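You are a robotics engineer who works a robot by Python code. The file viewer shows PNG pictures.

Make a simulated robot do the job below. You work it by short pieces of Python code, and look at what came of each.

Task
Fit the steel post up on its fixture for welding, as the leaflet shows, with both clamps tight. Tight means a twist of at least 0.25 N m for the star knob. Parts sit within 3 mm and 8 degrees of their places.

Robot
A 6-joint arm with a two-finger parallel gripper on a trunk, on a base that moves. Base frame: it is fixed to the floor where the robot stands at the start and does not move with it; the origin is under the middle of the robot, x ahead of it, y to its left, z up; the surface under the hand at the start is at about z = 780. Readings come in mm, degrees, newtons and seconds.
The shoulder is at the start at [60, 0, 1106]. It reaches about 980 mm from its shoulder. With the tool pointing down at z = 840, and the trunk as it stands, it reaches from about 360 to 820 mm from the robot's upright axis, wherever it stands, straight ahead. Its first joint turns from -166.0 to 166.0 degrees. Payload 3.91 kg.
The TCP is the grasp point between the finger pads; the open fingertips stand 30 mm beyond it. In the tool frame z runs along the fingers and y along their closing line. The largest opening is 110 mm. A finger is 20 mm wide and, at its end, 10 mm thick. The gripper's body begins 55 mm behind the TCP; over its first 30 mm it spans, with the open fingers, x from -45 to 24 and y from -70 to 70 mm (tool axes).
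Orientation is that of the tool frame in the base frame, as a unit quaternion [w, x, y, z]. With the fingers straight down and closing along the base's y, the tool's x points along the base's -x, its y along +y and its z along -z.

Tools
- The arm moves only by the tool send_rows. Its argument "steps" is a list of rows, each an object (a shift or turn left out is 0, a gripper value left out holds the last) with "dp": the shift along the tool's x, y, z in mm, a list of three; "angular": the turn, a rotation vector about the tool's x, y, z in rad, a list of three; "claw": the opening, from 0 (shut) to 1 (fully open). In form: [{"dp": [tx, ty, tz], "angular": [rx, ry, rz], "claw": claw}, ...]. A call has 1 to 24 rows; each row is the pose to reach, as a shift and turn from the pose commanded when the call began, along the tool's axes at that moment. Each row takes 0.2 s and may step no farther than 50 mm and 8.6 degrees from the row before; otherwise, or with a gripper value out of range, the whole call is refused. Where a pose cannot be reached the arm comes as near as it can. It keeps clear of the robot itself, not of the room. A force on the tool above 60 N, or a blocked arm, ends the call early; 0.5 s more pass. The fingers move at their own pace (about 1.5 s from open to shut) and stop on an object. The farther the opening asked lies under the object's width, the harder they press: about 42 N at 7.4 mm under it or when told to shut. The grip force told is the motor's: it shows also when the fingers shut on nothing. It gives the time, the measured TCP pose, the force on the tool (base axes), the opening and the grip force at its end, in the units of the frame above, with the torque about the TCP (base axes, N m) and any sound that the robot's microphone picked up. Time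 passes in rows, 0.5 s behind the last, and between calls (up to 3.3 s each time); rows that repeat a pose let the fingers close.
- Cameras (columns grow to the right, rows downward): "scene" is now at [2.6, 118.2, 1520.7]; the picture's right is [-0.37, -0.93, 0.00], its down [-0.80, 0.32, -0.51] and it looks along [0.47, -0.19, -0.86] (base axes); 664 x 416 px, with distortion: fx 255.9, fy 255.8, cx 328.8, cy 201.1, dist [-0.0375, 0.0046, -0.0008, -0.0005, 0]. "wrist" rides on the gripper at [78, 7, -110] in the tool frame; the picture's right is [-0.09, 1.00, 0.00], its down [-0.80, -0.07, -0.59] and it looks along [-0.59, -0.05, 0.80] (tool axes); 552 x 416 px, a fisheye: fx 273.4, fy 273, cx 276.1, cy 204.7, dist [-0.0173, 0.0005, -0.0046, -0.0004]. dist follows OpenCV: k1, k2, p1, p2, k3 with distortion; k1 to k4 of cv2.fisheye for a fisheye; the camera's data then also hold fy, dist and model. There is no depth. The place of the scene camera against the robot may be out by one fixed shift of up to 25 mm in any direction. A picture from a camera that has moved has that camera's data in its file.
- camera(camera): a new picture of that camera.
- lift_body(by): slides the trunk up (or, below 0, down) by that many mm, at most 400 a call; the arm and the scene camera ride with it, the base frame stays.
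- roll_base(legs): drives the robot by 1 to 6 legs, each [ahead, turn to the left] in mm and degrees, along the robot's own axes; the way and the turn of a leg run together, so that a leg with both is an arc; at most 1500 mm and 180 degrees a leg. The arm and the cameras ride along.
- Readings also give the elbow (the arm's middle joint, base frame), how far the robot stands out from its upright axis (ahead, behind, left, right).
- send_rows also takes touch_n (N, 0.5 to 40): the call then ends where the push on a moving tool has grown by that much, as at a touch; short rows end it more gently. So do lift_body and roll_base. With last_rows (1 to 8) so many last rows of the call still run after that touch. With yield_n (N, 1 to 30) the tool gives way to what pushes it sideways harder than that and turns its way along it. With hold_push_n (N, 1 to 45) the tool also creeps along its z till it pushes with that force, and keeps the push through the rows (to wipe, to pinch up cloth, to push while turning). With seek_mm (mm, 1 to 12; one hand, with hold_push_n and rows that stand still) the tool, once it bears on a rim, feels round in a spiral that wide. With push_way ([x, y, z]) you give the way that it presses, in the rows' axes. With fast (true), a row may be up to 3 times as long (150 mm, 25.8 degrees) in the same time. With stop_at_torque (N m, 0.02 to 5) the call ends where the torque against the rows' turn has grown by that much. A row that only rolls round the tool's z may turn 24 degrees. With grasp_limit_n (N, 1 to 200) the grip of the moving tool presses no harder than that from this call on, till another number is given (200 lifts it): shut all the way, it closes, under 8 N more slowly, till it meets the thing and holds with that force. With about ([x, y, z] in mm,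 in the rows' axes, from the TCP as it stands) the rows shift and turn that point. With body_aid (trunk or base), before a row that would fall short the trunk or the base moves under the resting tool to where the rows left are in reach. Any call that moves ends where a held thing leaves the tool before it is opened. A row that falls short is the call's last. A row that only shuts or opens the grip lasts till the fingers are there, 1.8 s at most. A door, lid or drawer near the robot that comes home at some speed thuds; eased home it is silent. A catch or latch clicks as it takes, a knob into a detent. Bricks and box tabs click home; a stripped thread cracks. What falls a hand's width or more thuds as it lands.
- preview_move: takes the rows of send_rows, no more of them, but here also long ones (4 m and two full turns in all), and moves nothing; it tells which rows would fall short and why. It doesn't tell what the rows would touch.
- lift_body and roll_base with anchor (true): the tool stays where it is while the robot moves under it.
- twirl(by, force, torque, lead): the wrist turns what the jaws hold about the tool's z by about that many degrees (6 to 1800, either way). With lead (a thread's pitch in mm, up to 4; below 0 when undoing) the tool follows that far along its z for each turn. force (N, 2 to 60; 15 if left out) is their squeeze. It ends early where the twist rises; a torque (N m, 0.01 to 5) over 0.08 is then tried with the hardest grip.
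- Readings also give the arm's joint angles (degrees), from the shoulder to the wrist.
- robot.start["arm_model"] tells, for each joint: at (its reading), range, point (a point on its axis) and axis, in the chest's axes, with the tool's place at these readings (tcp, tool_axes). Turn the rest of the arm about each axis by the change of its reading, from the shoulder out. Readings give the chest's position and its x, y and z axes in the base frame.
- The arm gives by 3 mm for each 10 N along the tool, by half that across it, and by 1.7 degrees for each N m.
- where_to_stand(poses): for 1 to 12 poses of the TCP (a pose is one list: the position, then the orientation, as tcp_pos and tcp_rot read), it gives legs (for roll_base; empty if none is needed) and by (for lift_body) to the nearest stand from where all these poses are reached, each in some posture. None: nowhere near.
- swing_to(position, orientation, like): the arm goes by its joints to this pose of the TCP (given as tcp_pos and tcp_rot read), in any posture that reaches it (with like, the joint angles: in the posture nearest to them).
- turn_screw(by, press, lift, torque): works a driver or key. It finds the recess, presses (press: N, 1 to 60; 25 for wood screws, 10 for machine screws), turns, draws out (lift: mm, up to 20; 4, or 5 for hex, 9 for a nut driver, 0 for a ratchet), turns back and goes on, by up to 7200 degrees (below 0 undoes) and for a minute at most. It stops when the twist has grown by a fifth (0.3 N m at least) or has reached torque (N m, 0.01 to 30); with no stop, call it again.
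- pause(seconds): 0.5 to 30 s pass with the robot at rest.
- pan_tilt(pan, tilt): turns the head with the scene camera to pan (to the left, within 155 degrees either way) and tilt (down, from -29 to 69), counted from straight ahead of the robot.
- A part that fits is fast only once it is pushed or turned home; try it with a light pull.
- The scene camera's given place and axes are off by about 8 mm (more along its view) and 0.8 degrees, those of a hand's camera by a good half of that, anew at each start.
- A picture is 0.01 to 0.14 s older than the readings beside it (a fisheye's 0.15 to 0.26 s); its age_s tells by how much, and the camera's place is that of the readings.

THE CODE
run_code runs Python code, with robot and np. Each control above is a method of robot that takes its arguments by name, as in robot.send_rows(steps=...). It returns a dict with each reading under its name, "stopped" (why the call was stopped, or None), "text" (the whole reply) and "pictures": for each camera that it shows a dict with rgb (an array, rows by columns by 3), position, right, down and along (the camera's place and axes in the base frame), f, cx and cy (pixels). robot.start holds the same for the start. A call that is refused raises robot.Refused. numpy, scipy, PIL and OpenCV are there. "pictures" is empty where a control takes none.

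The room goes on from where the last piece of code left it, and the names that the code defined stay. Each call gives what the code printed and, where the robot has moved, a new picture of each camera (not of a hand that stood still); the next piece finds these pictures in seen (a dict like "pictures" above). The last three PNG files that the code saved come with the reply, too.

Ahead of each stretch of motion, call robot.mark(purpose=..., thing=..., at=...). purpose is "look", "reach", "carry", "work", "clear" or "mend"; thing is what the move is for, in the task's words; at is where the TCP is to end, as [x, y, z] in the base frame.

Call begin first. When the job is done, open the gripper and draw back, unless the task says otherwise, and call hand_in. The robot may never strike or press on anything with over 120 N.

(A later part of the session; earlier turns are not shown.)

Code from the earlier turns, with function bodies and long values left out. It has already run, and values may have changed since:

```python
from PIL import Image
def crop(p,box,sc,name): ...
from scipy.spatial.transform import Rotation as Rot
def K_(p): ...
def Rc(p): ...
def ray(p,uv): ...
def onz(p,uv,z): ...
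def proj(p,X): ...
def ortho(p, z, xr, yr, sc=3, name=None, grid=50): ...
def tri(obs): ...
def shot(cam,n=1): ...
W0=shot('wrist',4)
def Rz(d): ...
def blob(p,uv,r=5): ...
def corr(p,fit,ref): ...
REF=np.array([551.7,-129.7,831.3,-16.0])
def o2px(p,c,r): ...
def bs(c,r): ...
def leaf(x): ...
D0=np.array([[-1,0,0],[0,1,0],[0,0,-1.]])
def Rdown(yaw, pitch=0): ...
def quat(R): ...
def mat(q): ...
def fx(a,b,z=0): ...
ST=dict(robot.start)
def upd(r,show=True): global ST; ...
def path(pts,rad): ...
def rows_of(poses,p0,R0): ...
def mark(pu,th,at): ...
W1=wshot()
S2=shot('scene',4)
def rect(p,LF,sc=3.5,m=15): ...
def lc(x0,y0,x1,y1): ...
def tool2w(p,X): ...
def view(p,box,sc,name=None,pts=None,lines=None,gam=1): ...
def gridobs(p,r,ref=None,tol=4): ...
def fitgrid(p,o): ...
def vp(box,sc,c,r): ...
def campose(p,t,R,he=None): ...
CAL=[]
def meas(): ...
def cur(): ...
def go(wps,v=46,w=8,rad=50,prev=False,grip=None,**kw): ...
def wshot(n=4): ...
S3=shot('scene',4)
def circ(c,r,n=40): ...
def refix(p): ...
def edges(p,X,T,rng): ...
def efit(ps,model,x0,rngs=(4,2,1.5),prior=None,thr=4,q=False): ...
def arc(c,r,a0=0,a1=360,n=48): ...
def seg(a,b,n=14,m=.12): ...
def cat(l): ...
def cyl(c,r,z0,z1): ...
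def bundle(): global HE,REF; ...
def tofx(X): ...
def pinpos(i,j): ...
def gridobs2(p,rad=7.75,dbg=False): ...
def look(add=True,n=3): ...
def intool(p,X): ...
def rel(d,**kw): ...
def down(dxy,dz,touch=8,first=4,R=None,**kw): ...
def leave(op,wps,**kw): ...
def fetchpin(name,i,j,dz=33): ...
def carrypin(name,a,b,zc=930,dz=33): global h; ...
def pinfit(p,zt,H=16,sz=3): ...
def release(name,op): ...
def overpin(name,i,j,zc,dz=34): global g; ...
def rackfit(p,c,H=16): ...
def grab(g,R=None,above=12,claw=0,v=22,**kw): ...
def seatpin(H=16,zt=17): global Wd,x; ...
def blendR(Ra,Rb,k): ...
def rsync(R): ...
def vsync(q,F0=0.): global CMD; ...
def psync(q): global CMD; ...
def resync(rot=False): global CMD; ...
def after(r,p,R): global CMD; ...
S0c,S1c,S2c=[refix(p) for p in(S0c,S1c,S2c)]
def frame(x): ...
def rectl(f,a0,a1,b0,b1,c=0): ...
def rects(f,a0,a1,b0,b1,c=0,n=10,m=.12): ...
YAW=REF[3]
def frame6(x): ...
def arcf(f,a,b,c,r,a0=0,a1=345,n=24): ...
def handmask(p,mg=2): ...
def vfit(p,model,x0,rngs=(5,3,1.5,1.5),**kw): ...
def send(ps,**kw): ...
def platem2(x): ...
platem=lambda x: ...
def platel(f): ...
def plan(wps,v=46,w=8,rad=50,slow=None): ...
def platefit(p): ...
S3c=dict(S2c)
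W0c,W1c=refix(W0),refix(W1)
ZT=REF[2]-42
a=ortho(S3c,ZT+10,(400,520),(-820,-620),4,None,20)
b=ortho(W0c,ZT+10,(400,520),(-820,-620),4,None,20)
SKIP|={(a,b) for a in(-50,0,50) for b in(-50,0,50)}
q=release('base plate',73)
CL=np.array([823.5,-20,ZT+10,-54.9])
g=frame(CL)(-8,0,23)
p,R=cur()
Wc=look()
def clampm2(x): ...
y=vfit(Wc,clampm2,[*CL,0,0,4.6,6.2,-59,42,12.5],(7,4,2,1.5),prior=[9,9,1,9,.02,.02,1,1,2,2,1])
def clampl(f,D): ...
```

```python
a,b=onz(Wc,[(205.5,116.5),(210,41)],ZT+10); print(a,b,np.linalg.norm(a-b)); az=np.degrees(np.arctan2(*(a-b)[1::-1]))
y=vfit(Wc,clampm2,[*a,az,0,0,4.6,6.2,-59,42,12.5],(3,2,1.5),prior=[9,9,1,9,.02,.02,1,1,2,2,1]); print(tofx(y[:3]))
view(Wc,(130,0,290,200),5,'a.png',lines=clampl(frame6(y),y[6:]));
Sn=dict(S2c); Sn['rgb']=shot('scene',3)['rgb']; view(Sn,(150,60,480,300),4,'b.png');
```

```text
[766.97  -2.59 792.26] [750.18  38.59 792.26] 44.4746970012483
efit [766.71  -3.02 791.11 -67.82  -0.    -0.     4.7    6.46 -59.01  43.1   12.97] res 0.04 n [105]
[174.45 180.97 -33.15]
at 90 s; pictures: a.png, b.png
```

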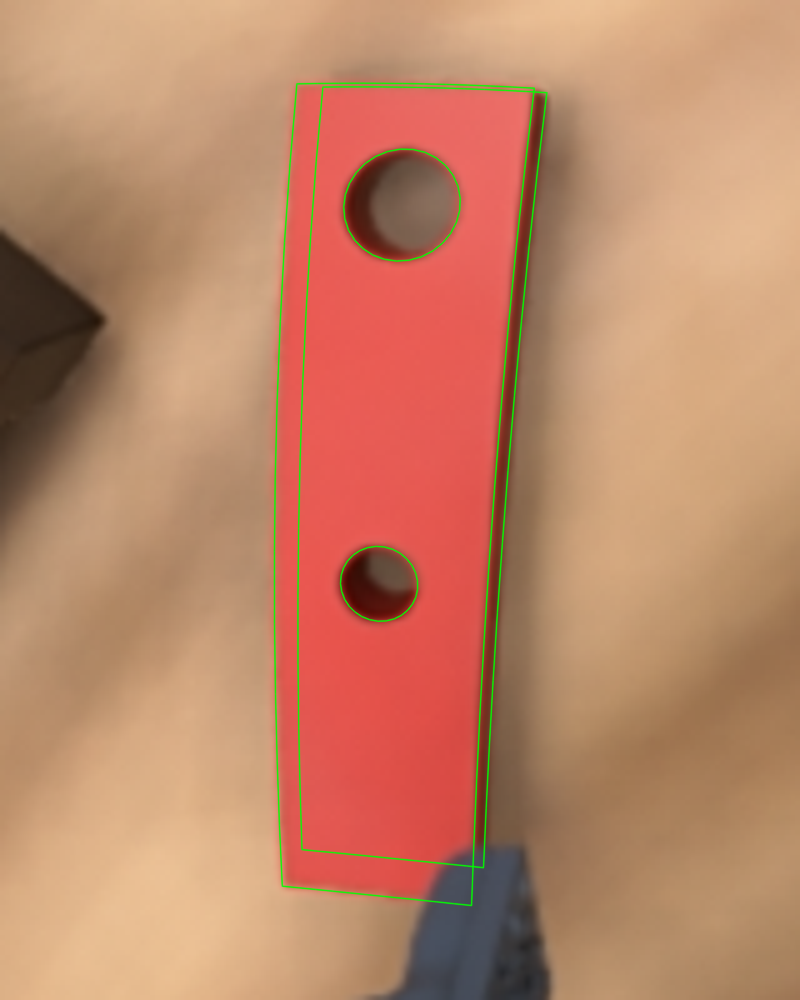

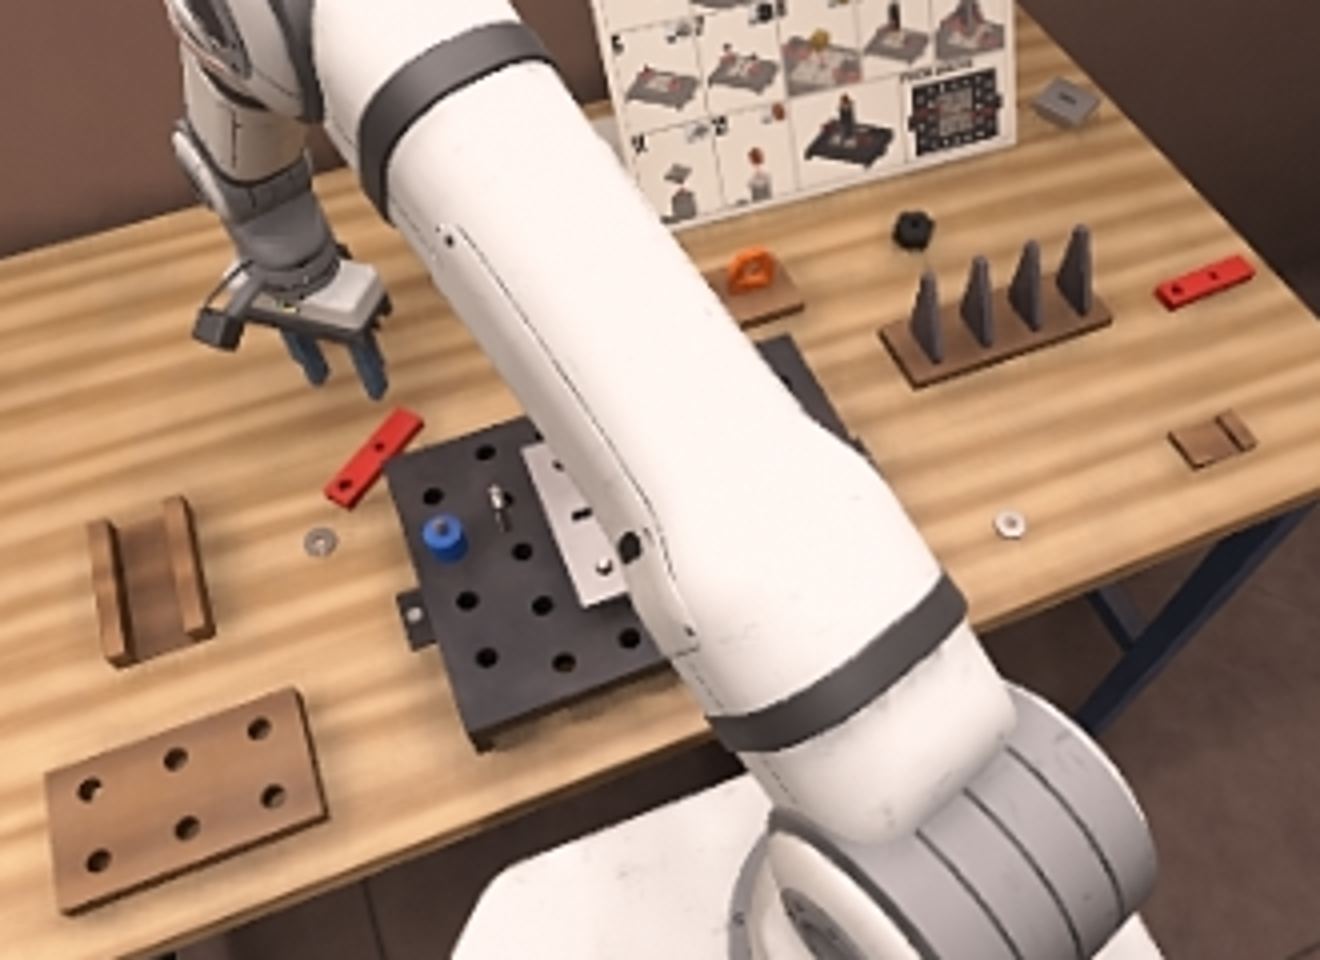

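```python
CD=y[6:].copy(); clampm=lambda x:clampm2(np.r_[x,CD])
psync(Wc); g=frame6(y)(-8,0); g[2]=815; mark('reach','left clamp',g)
go([([g[0],g[1],838],Rdown(y[3]),40),([g[0],g[1],826],None,40)],v=30,rad=10)
go([(g,)],v=5,touch_n=5)
Wd=wshot(2); x=vfit(Wd,clampm,y[:6],(7,4,2,1.5),prior=[9,9,9,9,.02,.02]); print(intool(Wd,x[:3]))
```

```text
t 91.7 pos [762.5, 3.1, 826.3] ypr [-67.83  -0.41   0.  ] F [0.1, -0.4, 0.3] M [0.0, 0.01, 0.03] w 40.2 g 0.0 stop None
    ["joints allow a turn about the tool's z of: [100.0, -240.0]"]
    meas-cmd [-1.19 -1.28  0.3 ] [-0.38 -0.16 -0.01]
t 92.8 pos [763.0, 2.8, 822.2] ypr [-67.82  -0.16  -0.03] F [-0.7, 0.5, 1.4] M [-0.01, 0.0, 0.0] w 40.2 g 0.4 stop stopped in row 3: the force on the tool changed by as much as was asked; the commanded pose now lies on the row's line, as far along as the tool got
    ["joints allow a turn about the tool's z of: [100.0, -240.0]", "stopped in row 3: the force on the tool changed by as much as was asked; the commanded pose now lies on the row's line, as far along as the tool got"]
efit [765.91  -0.87 794.4  -63.49  -0.    -0.  ] res 0.0 n [18]
[-4.36  1.34 27.83]
at 93 s; pictures: scene, wrist
```

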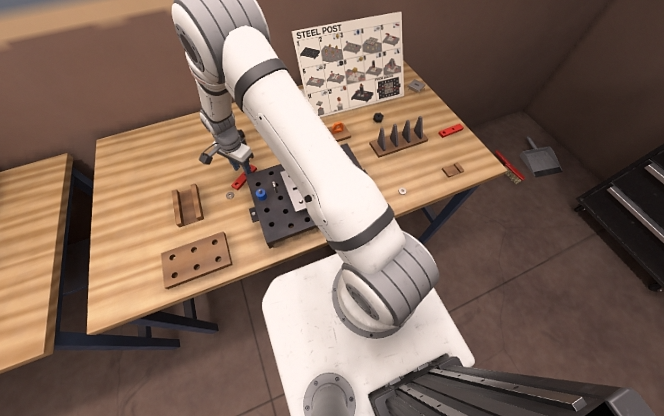

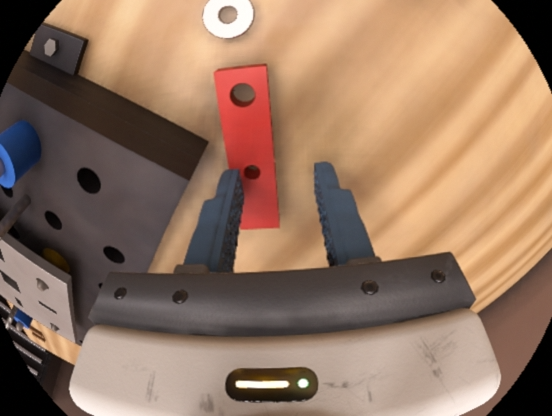

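```python
Wc=look()
a,b=onz(Wc,[(252,171.5),(243,94.5)],791.6); print(a,b,np.linalg.norm(a-b)); az=np.degrees(np.arctan2(*(a-b)[1::-1]))
y=vfit(Wc,clampm,[*a,az,0,0],(3,2,1.5),prior=[9,9,1,9,.02,.02]); print(tofx(y[:3]),intool(Wc,y[:3]))
view(Wc,(130,30,380,270),4.5,'a.png',lines=clampl(frame6(y),CD)+[rectl(fx,-125,125,-180,180)]);
f=frame6(y)
for s in(0,-8,-15,-22):
    print(s,[np.round(tofx(f(s+i,-(17+j)))[:2]) for i in(-10,10) for j in(10,17)])
```

```text
few holes 2
[747.74   3.11 791.6 ] [732.04  45.03 791.6 ] 44.764870673996974
efit [747.61   2.5  790.93 -69.05  -0.    -0.  ] res 0.18 n [101]
[154.57 180.98 -33.33] [  5.69 -14.32  31.26]
0 [array([127., 173.]), array([121., 168.]), array([139., 157.]), array([133., 153.])]
-8 [array([122., 179.]), array([117., 175.]), array([134., 163.]), array([129., 159.])]
-15 [array([118., 185.]), array([112., 180.]), array([130., 169.]), array([124., 164.])]
-22 [array([114., 190.]), array([108., 186.]), array([126., 174.]), array([120., 170.])]
at 93 s; pictures: a.png
```

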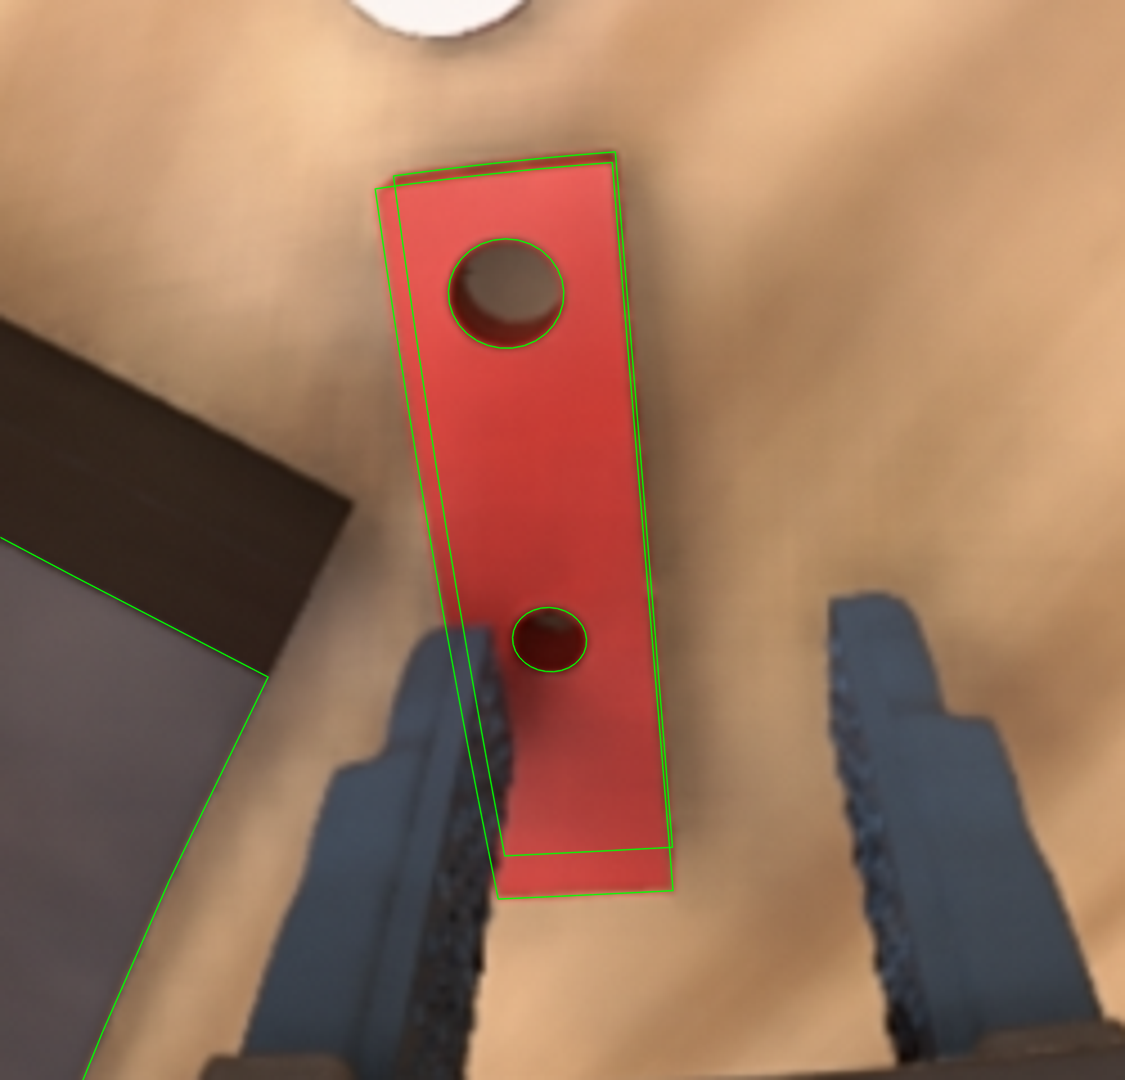

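```python
psync(Wc); g=frame6(y)(18,0); g[2]=814.5; mark('mend','left clamp',g); p,R=cur()
go([(p+[0,0,5],None,40),([g[0],g[1],p[2]+5],Rdown(y[3]),35)],v=12,rad=3)
```

```text
t 94.1 pos [754.8, -15.0, 826.1] ypr [-69.06  -0.32  -0.06] F [0.7, 0.2, 0.0] M [0.01, -0.01, -0.02] w 35.3 g 0.1 stop None
    ["joints allow a turn about the tool's z of: [100.0, -240.0]"]
    meas-cmd [ 0.75 -0.69 -1.1 ] [-0.32 -0.06 -0.02]
at 94 s; pictures: scene, wrist
```

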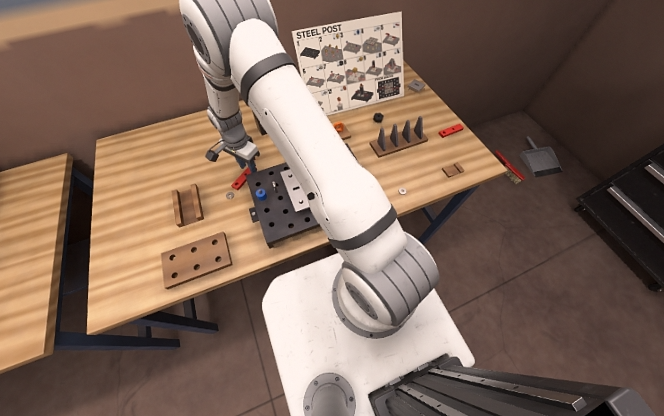

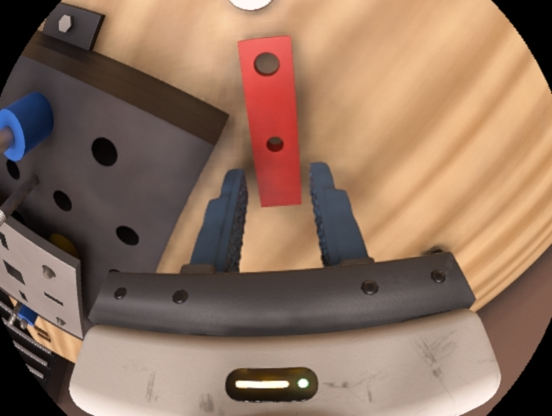

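```python
Wc=look()
y=vfit(Wc,clampm,y,(6,3,2,1.5),prior=[9,9,1,9,.02,.02]); print(tofx(y[:3]),intool(Wc,y[:3]))
view(Wc,(150,10,400,270),4,'a.png',lines=clampl(frame6(y),CD)+[rectl(fx,-125,125,-180,180)]);
```

```text
few holes 3
efit [747.91   3.14 789.88 -69.1   -0.     0.  ] res 0.23 n [112]
[154.68 181.67 -34.38] [19.6   0.09 36.11]
at 94 s; pictures: a.png
```

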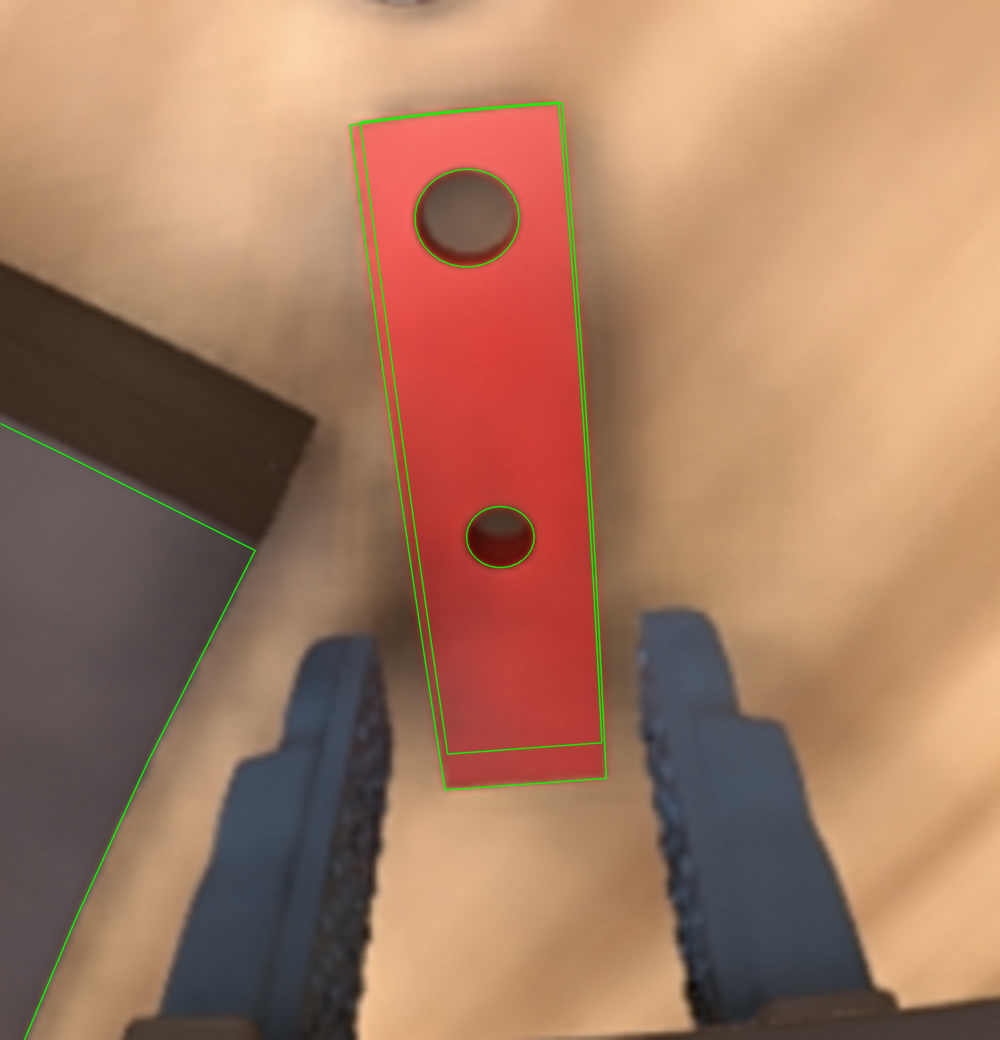

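```python
psync(Wc); mark('reach','left clamp',g)
rel([0,0,-13],v=5,touch_n=5); assert ST['tcp_pos'][2]<816.5
send([(*cur(),0)]); assert 23<ST['width']<27
t=fx(25,105-19.6,52.5+7+33); mark('carry','left clamp',fx(25,105-19.6,57)); p,R=cur()
go([(p+[0,0,60],),([p[0],p[1],938],),([t[0],t[1],938],Rdown(YAW-90)),(t,)],v=40,rad=35)
```

```text
t 95.2 pos [753.8, -16.6, 813.7] ypr [-69.06  -0.32  -0.06] F [-0.9, -0.1, -0.6] M [0.01, -0.04, 0.0] w 35.3 g 0.1 stop None
    ["joints allow a turn about the tool's z of: [100.0, -240.0]"]
    meas-cmd [-1.  -1.6  0.6] [-0.24 -0.04 -0.01]
t 96.0 pos [754.2, -16.8, 813.4] ypr [-69.06   0.06  -0.32] F [0.2, 0.1, -0.1] M [0.06, 0.02, 0.0] w 25.2 g 42.6 stop None
    ['mean force: [0.53, -0.23, 0.12]', "joints allow a turn about the tool's z of: [100.0, -240.0]"]
    meas-cmd [ 0.1  -0.68 -0.12] [ 0.08  0.34 -0.01]
t 98.7 pos [597.0, -52.5, 918.0] ypr [-105.85   -0.18   -0.14] F [0.6, -0.2, -2.1] M [-0.04, -0.02, 0.01] w 25.2 g 41.6 stop None
    ["joints allow a turn about the tool's z of: [70.0, -270.0]"]
    meas-cmd [0.4  0.84 1.24] [-0.14  0.18  0.27]
at 99 s; pictures: scene, wrist
```

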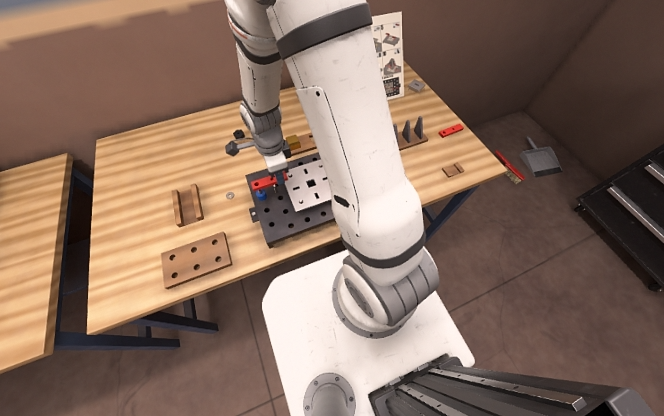

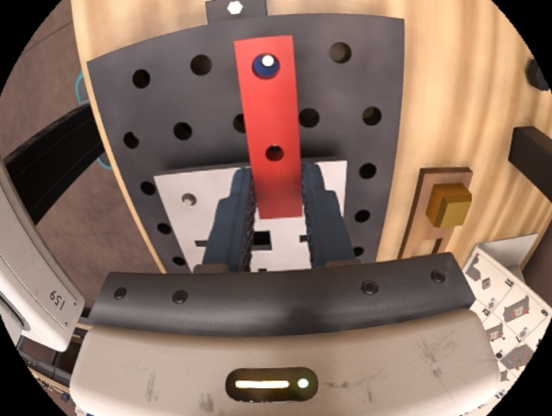

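```python
Wc=look(); print([o[0] for o in Wc['obs']])
def tyaw(p): return Rot.from_matrix(p['R']@D0.T).as_euler('ZYX',degrees=True)[0]
def clampfit(p,T):
    x=vfit(p,clampm,[*tool2w(p,T),tyaw(p),0,0],(6,3,2,1.5),prior=[9,9,3,9,.3,2]); print('tool',intool(p,x[:3]),'fx',tofx(x[:3]),'heel',tofx(frame6(x)(-45,0))); return x
x=clampfit(Wc,[19.6,0,23])
view(Wc,(130,0,430,270),4,'a.png',lines=clampl(frame6(x),CD)+[circ(fx(25,105,52.5),3),circ(fx(25,150,37),3),circ(fx(25,150,24),14)]);
```

```text
refix 10 [-0.08 -0.32  0.82  0.04 -0.07 -0.07] 0.05
vis tcp [596.92 -52.82 918.82] fx [25.16 86.   94.56] ypr [-105.89   -0.13   -0.13] cmd [596.88 -52.75 917.63]
[(-100, 0), (-100, 50), (-100, 100), (-50, 100), (50, 100), (100, 0), (100, 50), (100, 100), (-75, 150), (-25, 150)]
efit [ 602.35  -33.49  895.71 -106.18    0.03    0.26] res 0.2 n [98]
tool [20.12 -0.02 23.07] fx [ 25.01 106.07  71.45] heel [ 25.06 151.07  71.65]
at 99 s; pictures: a.png
```

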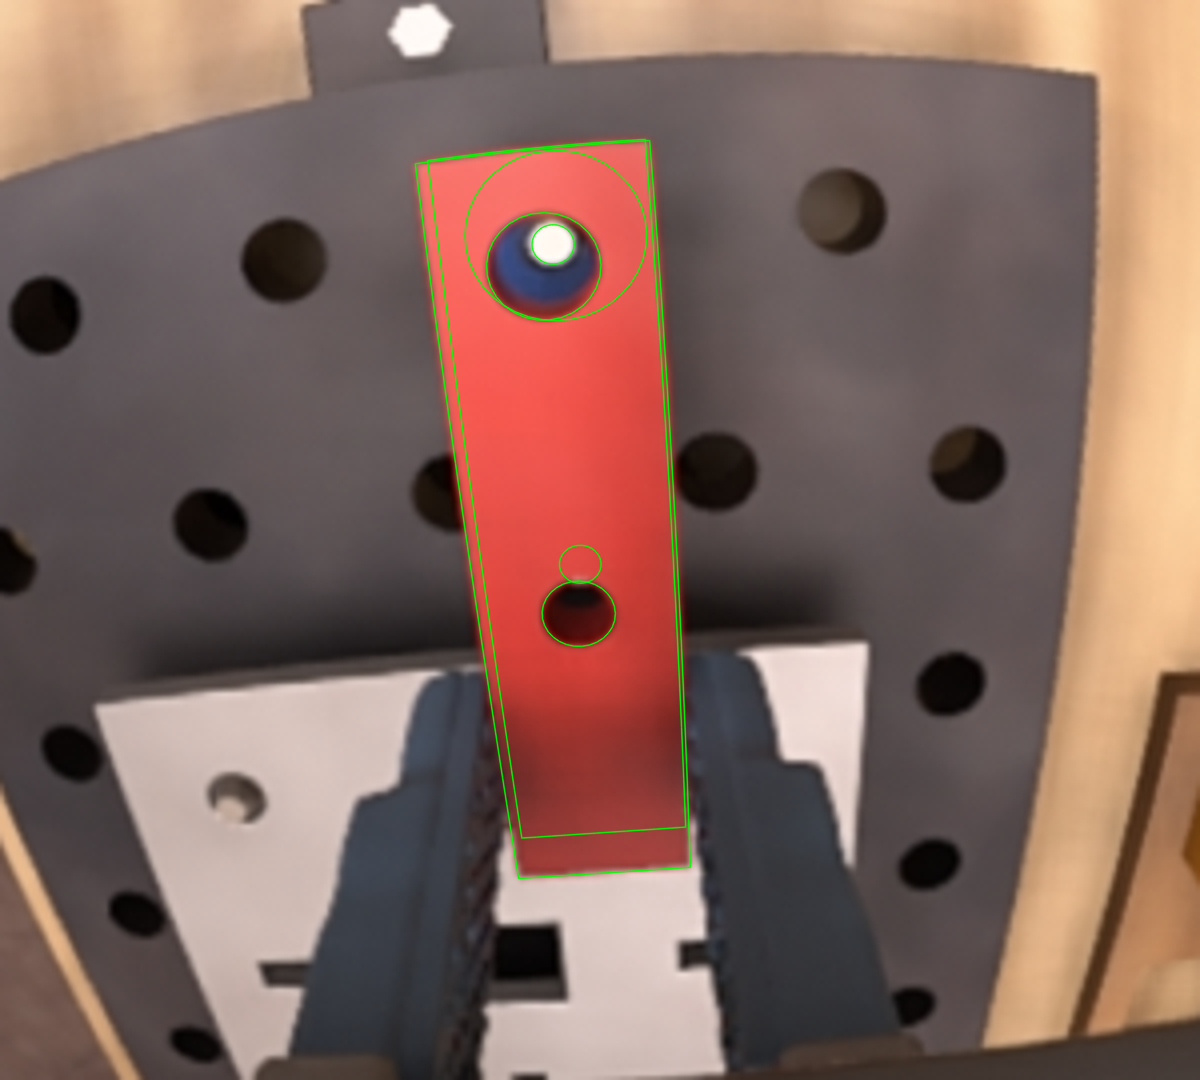

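```python
psync(Wc); d=(fx(25,105)-x[:3])[:2]*.8
down(d,x[2]-fx(0,0,34)[2]+2.5,touch=7,first=3)
Wd=look(False); x=clampfit(Wd,[20.1,0,23])
```

```text
t 100.7 pos [595.1, -53.4, 894.6] ypr [-106.35    0.41    0.02] F [-0.2, 0.2, -1.9] M [-0.05, 0.03, 0.01] w 25.2 g 41.8 stop stopped in row 7: the force on the tool changed by as much as was asked; the commanded pose now lies on the row's line, as far along as the tool got
    ["joints allow a turn about the tool's z of: [70.0, -270.0]", "stopped in row 7: the force on the tool changed by as much as was asked; the commanded pose now lies on the row's line, as far along as the tool got"]
refix 8 [ 0.59  0.21  0.48 -0.04 -0.01 -0.03] 0.07
vis tcp [595.69 -53.19 895.08] fx [24.08 85.3  70.83] ypr [-106.37    0.3     0.02] cmd [595.1 -53.4 894.6]
efit [ 601.35  -33.77  872.12 -106.71    0.04    0.68] res 0.22 n [95]
tool [20.11 -0.05 23.07] fx [ 24.13 105.53  47.86] heel [ 24.59 150.52  48.4 ]
at 101 s; pictures: scene, wrist
```

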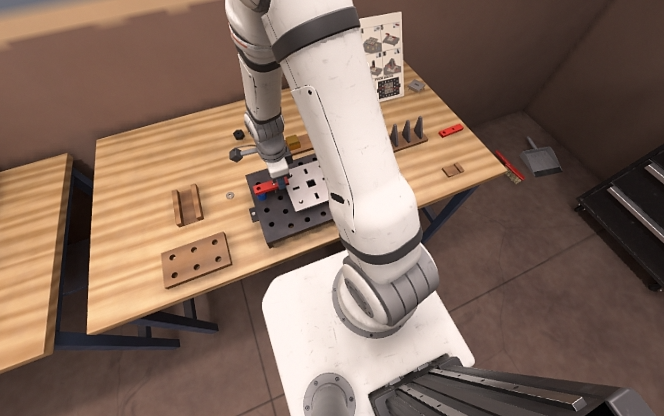

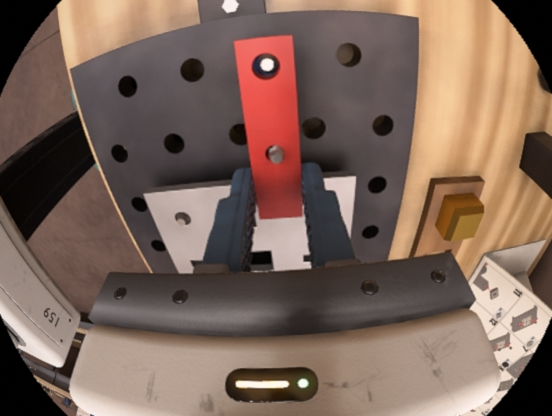

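```python
psync(Wd); d=(fx(25,105)-x[:3])[:2]*.9
down(d,x[2]-fx(0,0,34)[2]+2.5,touch=10,first=.3)
Wd=look(False); x=clampfit(Wd,[20.1,0,23])
```

```text
t 101.8 pos [597.7, -55.0, 895.2] ypr [-106.35    0.41    0.02] F [0.2, 0.5, -1.4] M [-0.08, 0.01, -0.01] w 25.2 g 42.1 stop stopped in row 3: the force on the tool changed by as much as was asked; the commanded pose now lies on the row's line, as far along as the tool got
    ["joints allow a turn about the tool's z of: [70.0, -270.0]", "stopped in row 3: the force on the tool changed by as much as was asked; the commanded pose now lies on the row's line, as far along as the tool got"]
refix 8 [-0.69  1.25 -0.1   0.01  0.06 -0.05] 0.05
vis tcp [597.01 -53.75 895.1 ] fx [25.51 85.13 70.85] ypr [-106.39    0.3    -0.05] cmd [597.7 -55.  895.2]
efit [ 602.78  -34.37  872.32 -106.54    0.04    0.94] res 0.21 n [96]
tool [20.1   0.09 22.89] fx [ 25.67 105.35  48.06] heel [ 26.   150.34  48.8 ]
at 102 s; pictures: scene, wrist
```

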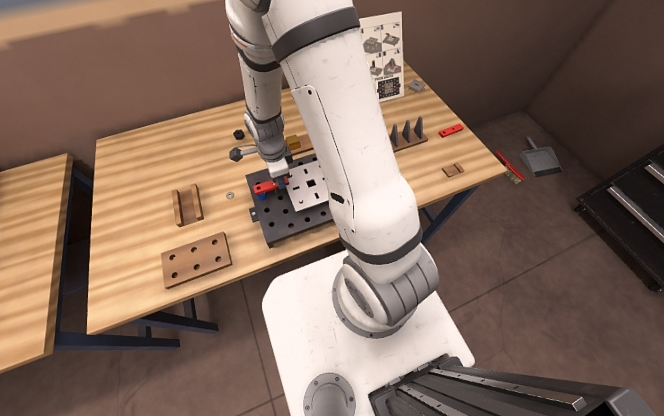

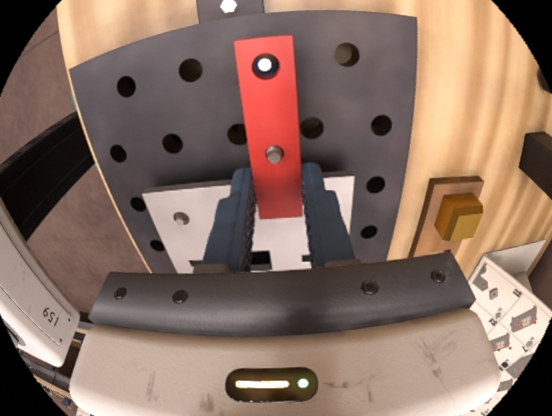

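```python
psync(Wd); p,R=cur(); d=Rz(YAW)@[-.65,-.1,0]
send([(p+d+[0,0,.5],R,None)])
Wd=look(False); x=clampfit(Wd,[20.1,0,23])
if np.linalg.norm(tofx(x[:3])[:2]-[25,105])<.45:
    rel([0,0,-(x[2]-fx(0,0,34)[2]+2.5)],v=5,touch_n=8)
    Wd=look(False); x=clampfit(Wd,[20.1,0,23])
view(Wd,(235,125,315,185),12,'a.png',lines=clampl(frame6(x),CD)+[circ(fx(25,105,52.5),3)]);
```

```text
t 102.0 pos [597.6, -54.9, 895.4] ypr [-106.35    0.41    0.02] F [0.3, 1.0, -2.9] M [-0.08, 0.03, -0.02] w 25.2 g 41.8 stop None
    ["joints allow a turn about the tool's z of: [70.0, -270.0]"]
    meas-cmd [ 1.24 -1.24 -0.2 ] [ 0.24 -0.1  -0.17]
refix 8 [-0.47  1.   -0.65  0.01  0.04 -0.02] 0.06
vis tcp [597.13 -53.9  894.75] fx [25.66 85.01 70.49] ypr [-106.36    0.31   -0.03] cmd [596.36 -53.66 895.6 ]
efit [ 602.8   -34.46  871.92 -106.64    0.04    0.87] res 0.19 n [97]
tool [20.13 -0.02 22.94] fx [ 25.72 105.26  47.66] heel [ 26.12 150.26  48.34]
at 102 s; pictures: scene, wrist, a.png
```

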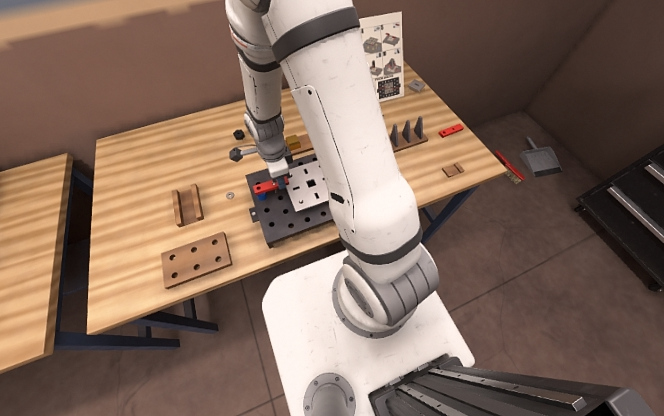

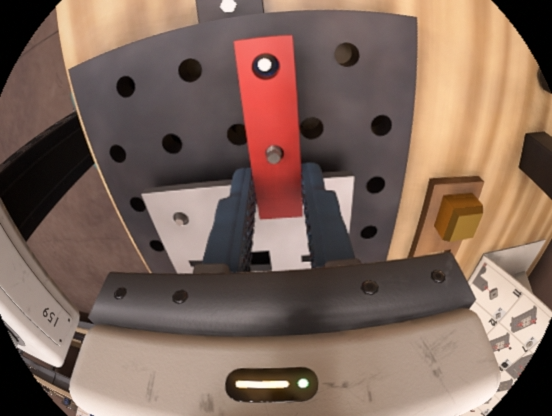

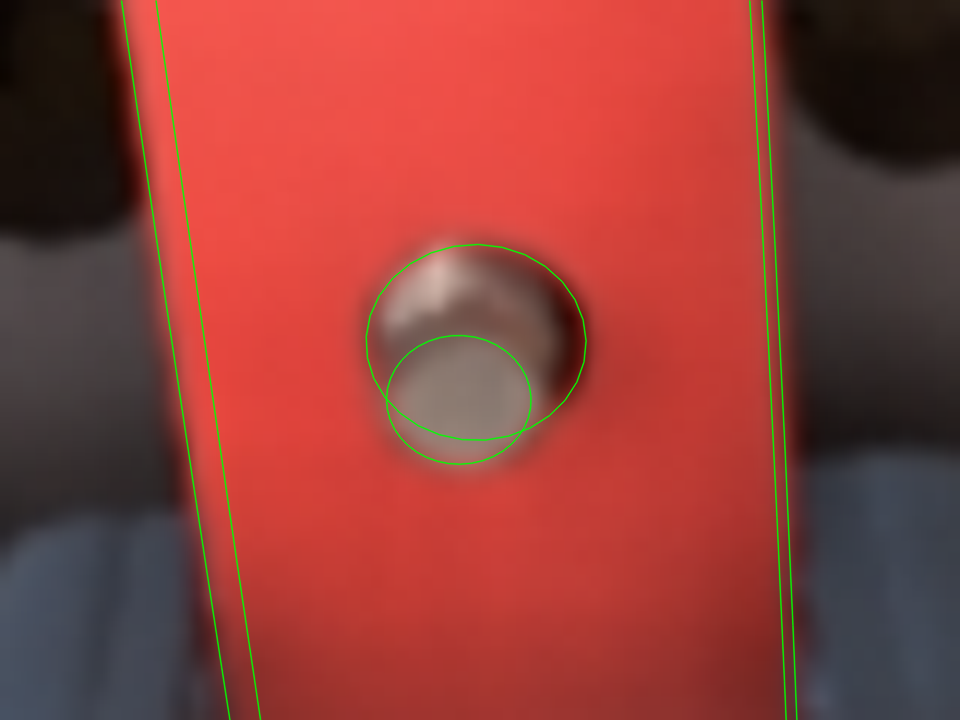

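```python
Wd=look(False); x=clampfit(Wd,[20.1,0,23]); print(Wd['tg'])
view(Wd,(235,125,315,185),12,'a.png',lines=clampl(frame6(x),CD)+[circ(fx(25,105,52.5),3)]);
pa=refix(CAL[5])
view(pa,(85,45,175,105),14,'b.png',lines=[circ(fx(-25,-105,z),4) for z in(0,34,38)]+[circ(fx(-25,-105,52),3)]);
```

```text
refix 8 [-0.47  1.   -0.64  0.01  0.03 -0.02] 0.07
vis tcp [597.13 -53.9  894.76] fx [25.66 85.02 70.5 ] ypr [-106.36    0.31   -0.02] cmd [596.36 -53.66 895.6 ]
efit [ 602.84  -34.47  871.96 -106.59    0.06    0.92] res 0.2 n [96]
tool [20.12  0.02 22.91] fx [ 25.76 105.26  47.7 ] heel [ 26.13 150.25  48.42]
[597.14 -53.61 894.82]
refix 10 [-0.08 -0.38 -0.6  -0.01 -0.05 -0.04] 0.03
at 102 s; pictures: a.png, b.png
```

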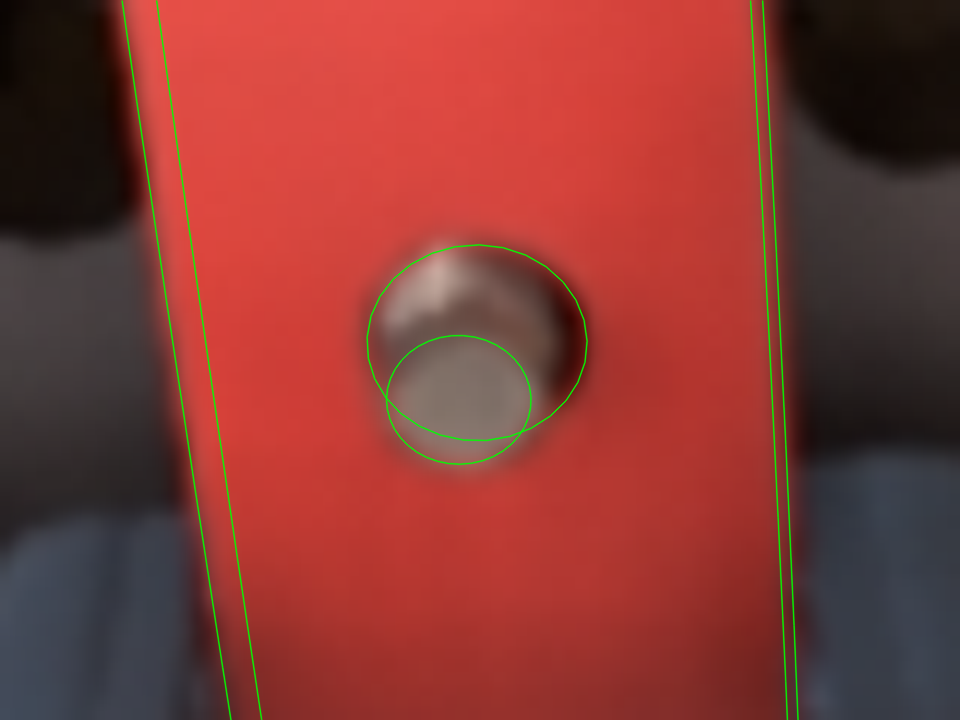

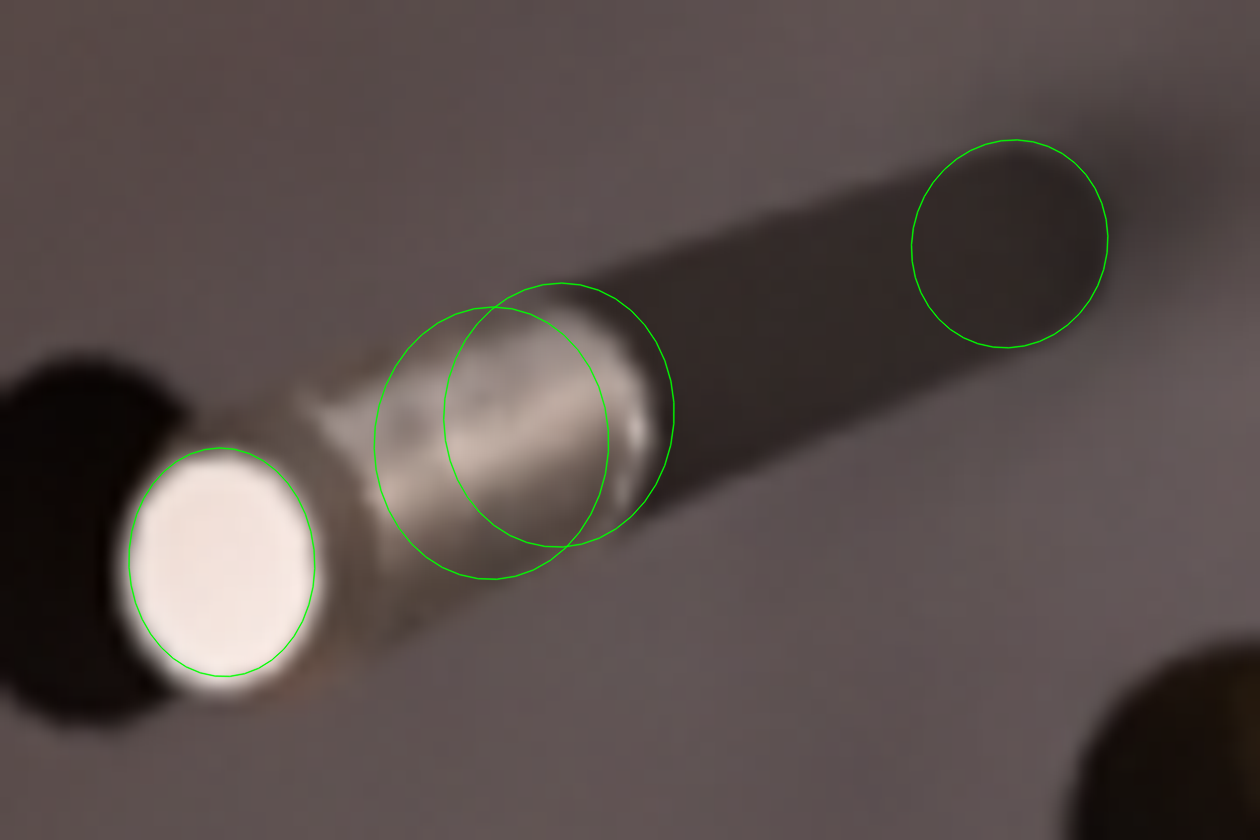

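```python
mark('work','left clamp',fx(25,85,57)); p,R=cur()
send([(p,R,None)]*2,hold_push_n=8,seek_mm=1.5)
Wd=look(False); x=clampfit(Wd,[20.1,0,23])
```

```text
t 120.1 pos [597.5, -54.7, 882.8] ypr [-106.26   -0.09   -0.07] F [-1.2, 2.0, 5.0] M [-0.17, 0.1, -0.01] w 25.2 g 41.9 stop None
    ['mean force: [-1.74, -1.07, 5.32]', "joints allow a turn about the tool's z of: [70.0, -270.0]", 'the tool went since the first touch: [0.1, -0.8, -0.1]']
refix 6 [-0.55  0.61  0.14  0.07 -0.05 -0.44] 0.06
vis tcp [596.95 -54.09 882.94] fx [25.55 84.78 58.68] ypr [-106.7     0.07   -0.04] cmd [597.5 -54.7 882.8]
efit [ 602.67  -34.82  859.81 -106.61    0.06    0.36] res 0.22 n [93]
tool [20.07 -0.05 23.16] fx [ 25.69 104.88  35.55] heel [ 26.08 149.88  35.83]
at 120 s; pictures: scene, wrist
```

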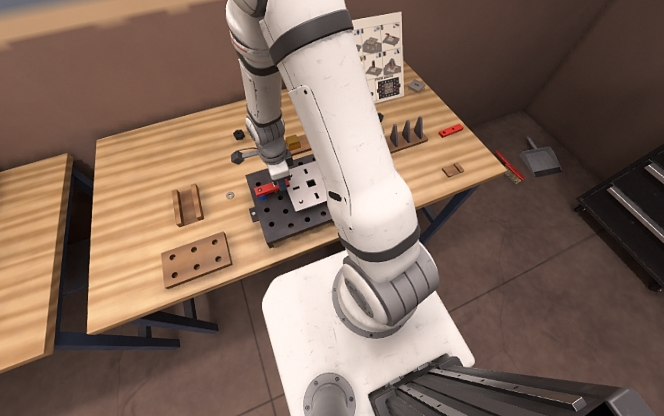

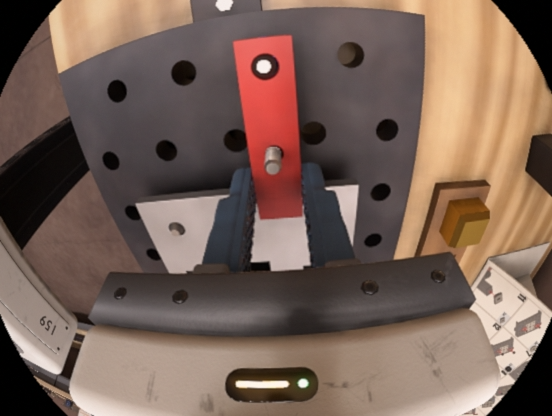

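```python
ZT=780.2
q=release('left clamp',38); x=clampfit(q,[20.1,0,23])
CL=np.array([442,-727.5,ZT+11.6,-103,0,0]); g=frame6(CL)(3,0,21)
mark('reach','right clamp',g); p,R=cur()
go([([p[0],p[1],955],None,38),([g[0],g[1],945],Rdown(CL[3]),42),([g[0],g[1],838],None,42)],rad=50)
```

```text
t 121.3 pos [597.9, -54.9, 882.7] ypr [-106.26    0.23   -0.11] F [-0.4, -0.1, -0.3] M [-0.02, 0.0, 0.02] w 38.4 g 0.0 stop None
    ['mean force: [-0.36, 0.21, -0.56]', "joints allow a turn about the tool's z of: [70.0, -270.0]"]
    meas-cmd [ 0.4 -0.2 -0.1] [ 0.16  0.05 -0.06]
refix 5 [-0.4   0.29  0.05 -0.01  0.03 -0.09] 0.03
vis tcp [597.5  -54.61 882.75] fx [26.22 84.43 58.49] ypr [-106.36    0.18   -0.13] cmd [597.78 -54.84 882.73]
efit [ 602.74  -35.21  860.07 -106.27    0.06    0.7 ] res 0.23 n [108]
tool [20.01 -0.38 22.74] fx [ 25.86 104.52  35.81] heel [ 25.98 149.52  36.36]
t 126.0 pos [443.0, -729.8, 835.9] ypr [-102.66    0.18    0.14] F [-0.9, -0.4, 1.1] M [0.02, -0.03, 0.03] w 42.5 g 0.1 stop None
    ["joints allow a turn about the tool's z of: [140.0, -200.0]"]
    meas-cmd [ 1.67  0.62 -2.1 ] [ 0.14 -0.18  0.34]
at 126 s; pictures: scene, wrist
```

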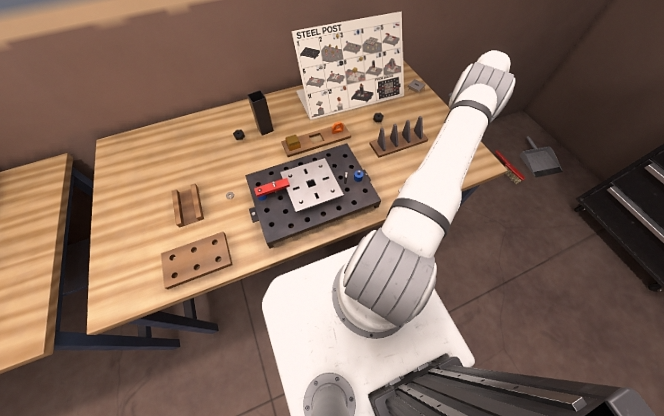

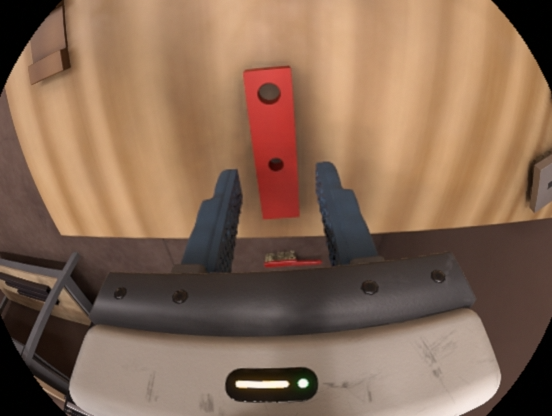

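```python
Wc=wshot(3)
y=vfit(Wc,clampm,CL,(7,4,2,1.5),prior=[9,9,2,9,.02,.02]); print(intool(Wc,y[:3]))
view(Wc,(150,10,400,270),4,'a.png',lines=clampl(frame6(y),CD));
```

```text
efit [ 442.46 -728.11  789.61 -103.01    0.      0.  ] res 0.04 n [111]
[ 1.46 -1.02 46.29]
at 126 s; pictures: a.png
```

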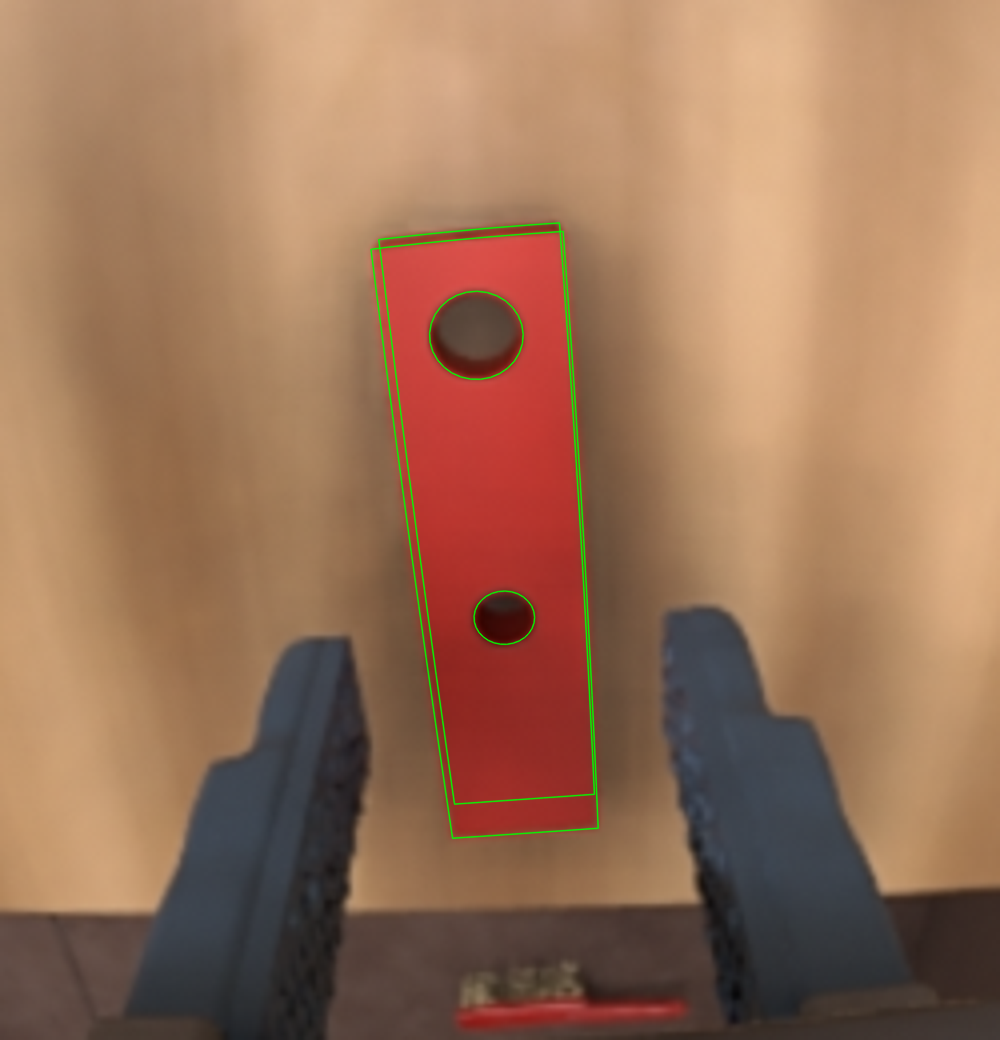

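```python
S4=dict(S2c); S4['rgb']=shot('scene',4)['rgb']
psync(Wc); p,R=cur()
go([(p+R@[0,-.6,23.5],)],v=5,touch_n=5); assert ST['tcp_pos'][2]<816
send([(*cur(),0)]); assert 23<ST['width']<27
t=fx(-25,-105+1.5,52+7+35); mark('carry','right clamp',fx(-25,-103.5,59)); p,R=cur()
m=(p+t)/2
wps=[(p+[0,0,40],),([p[0],p[1],950],Rdown(-90)),([m[0],m[1],950],Rdown(-10)),([t[0],t[1],950],Rdown(YAW+90)),(t,)]
print(len(plan(wps,46,16,40))); go(wps,prev=True)
go(wps,v=46,w=16,rad=40,fast=True)
```

```text
t 127.6 pos [442.9, -731.2, 812.7] ypr [-102.66    0.18    0.14] F [0.2, 0.5, 0.0] M [0.0, 0.01, -0.01] w 42.5 g 0.0 stop None
    ["joints allow a turn about the tool's z of: [140.0, -200.0]"]
    meas-cmd [ 0.47 -1.55  0.3 ] [ 0.11 -0.13  0.25]
t 128.3 pos [441.5, -731.4, 811.8] ypr [-102.66    0.18    0.14] F [0.1, 0.7, 0.7] M [-0.03, 0.04, -0.01] w 25.6 g 42.1 stop None
    ['mean force: [-0.18, 0.3, 0.51]', "joints allow a turn about the tool's z of: [140.0, -200.0]"]
    meas-cmd [-1.26 -0.66 -0.81] [ 0.08 -0.1   0.19]
19
29 every row is in reach
t 132.5 pos [496.0, -220.4, 917.4] ypr [73.9   0.32 -0.05] F [0.1, 0.1, -2.2] M [0.05, 0.0, 0.0] w 25.6 g 42.2 stop None
    ["joints allow a turn about the tool's z of: [280.0, -60.0]"]
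    meas-cmd [-0.12  0.53 -0.86] [-0.32  0.05  0.02]
at 133 s; pictures: scene, wrist
```

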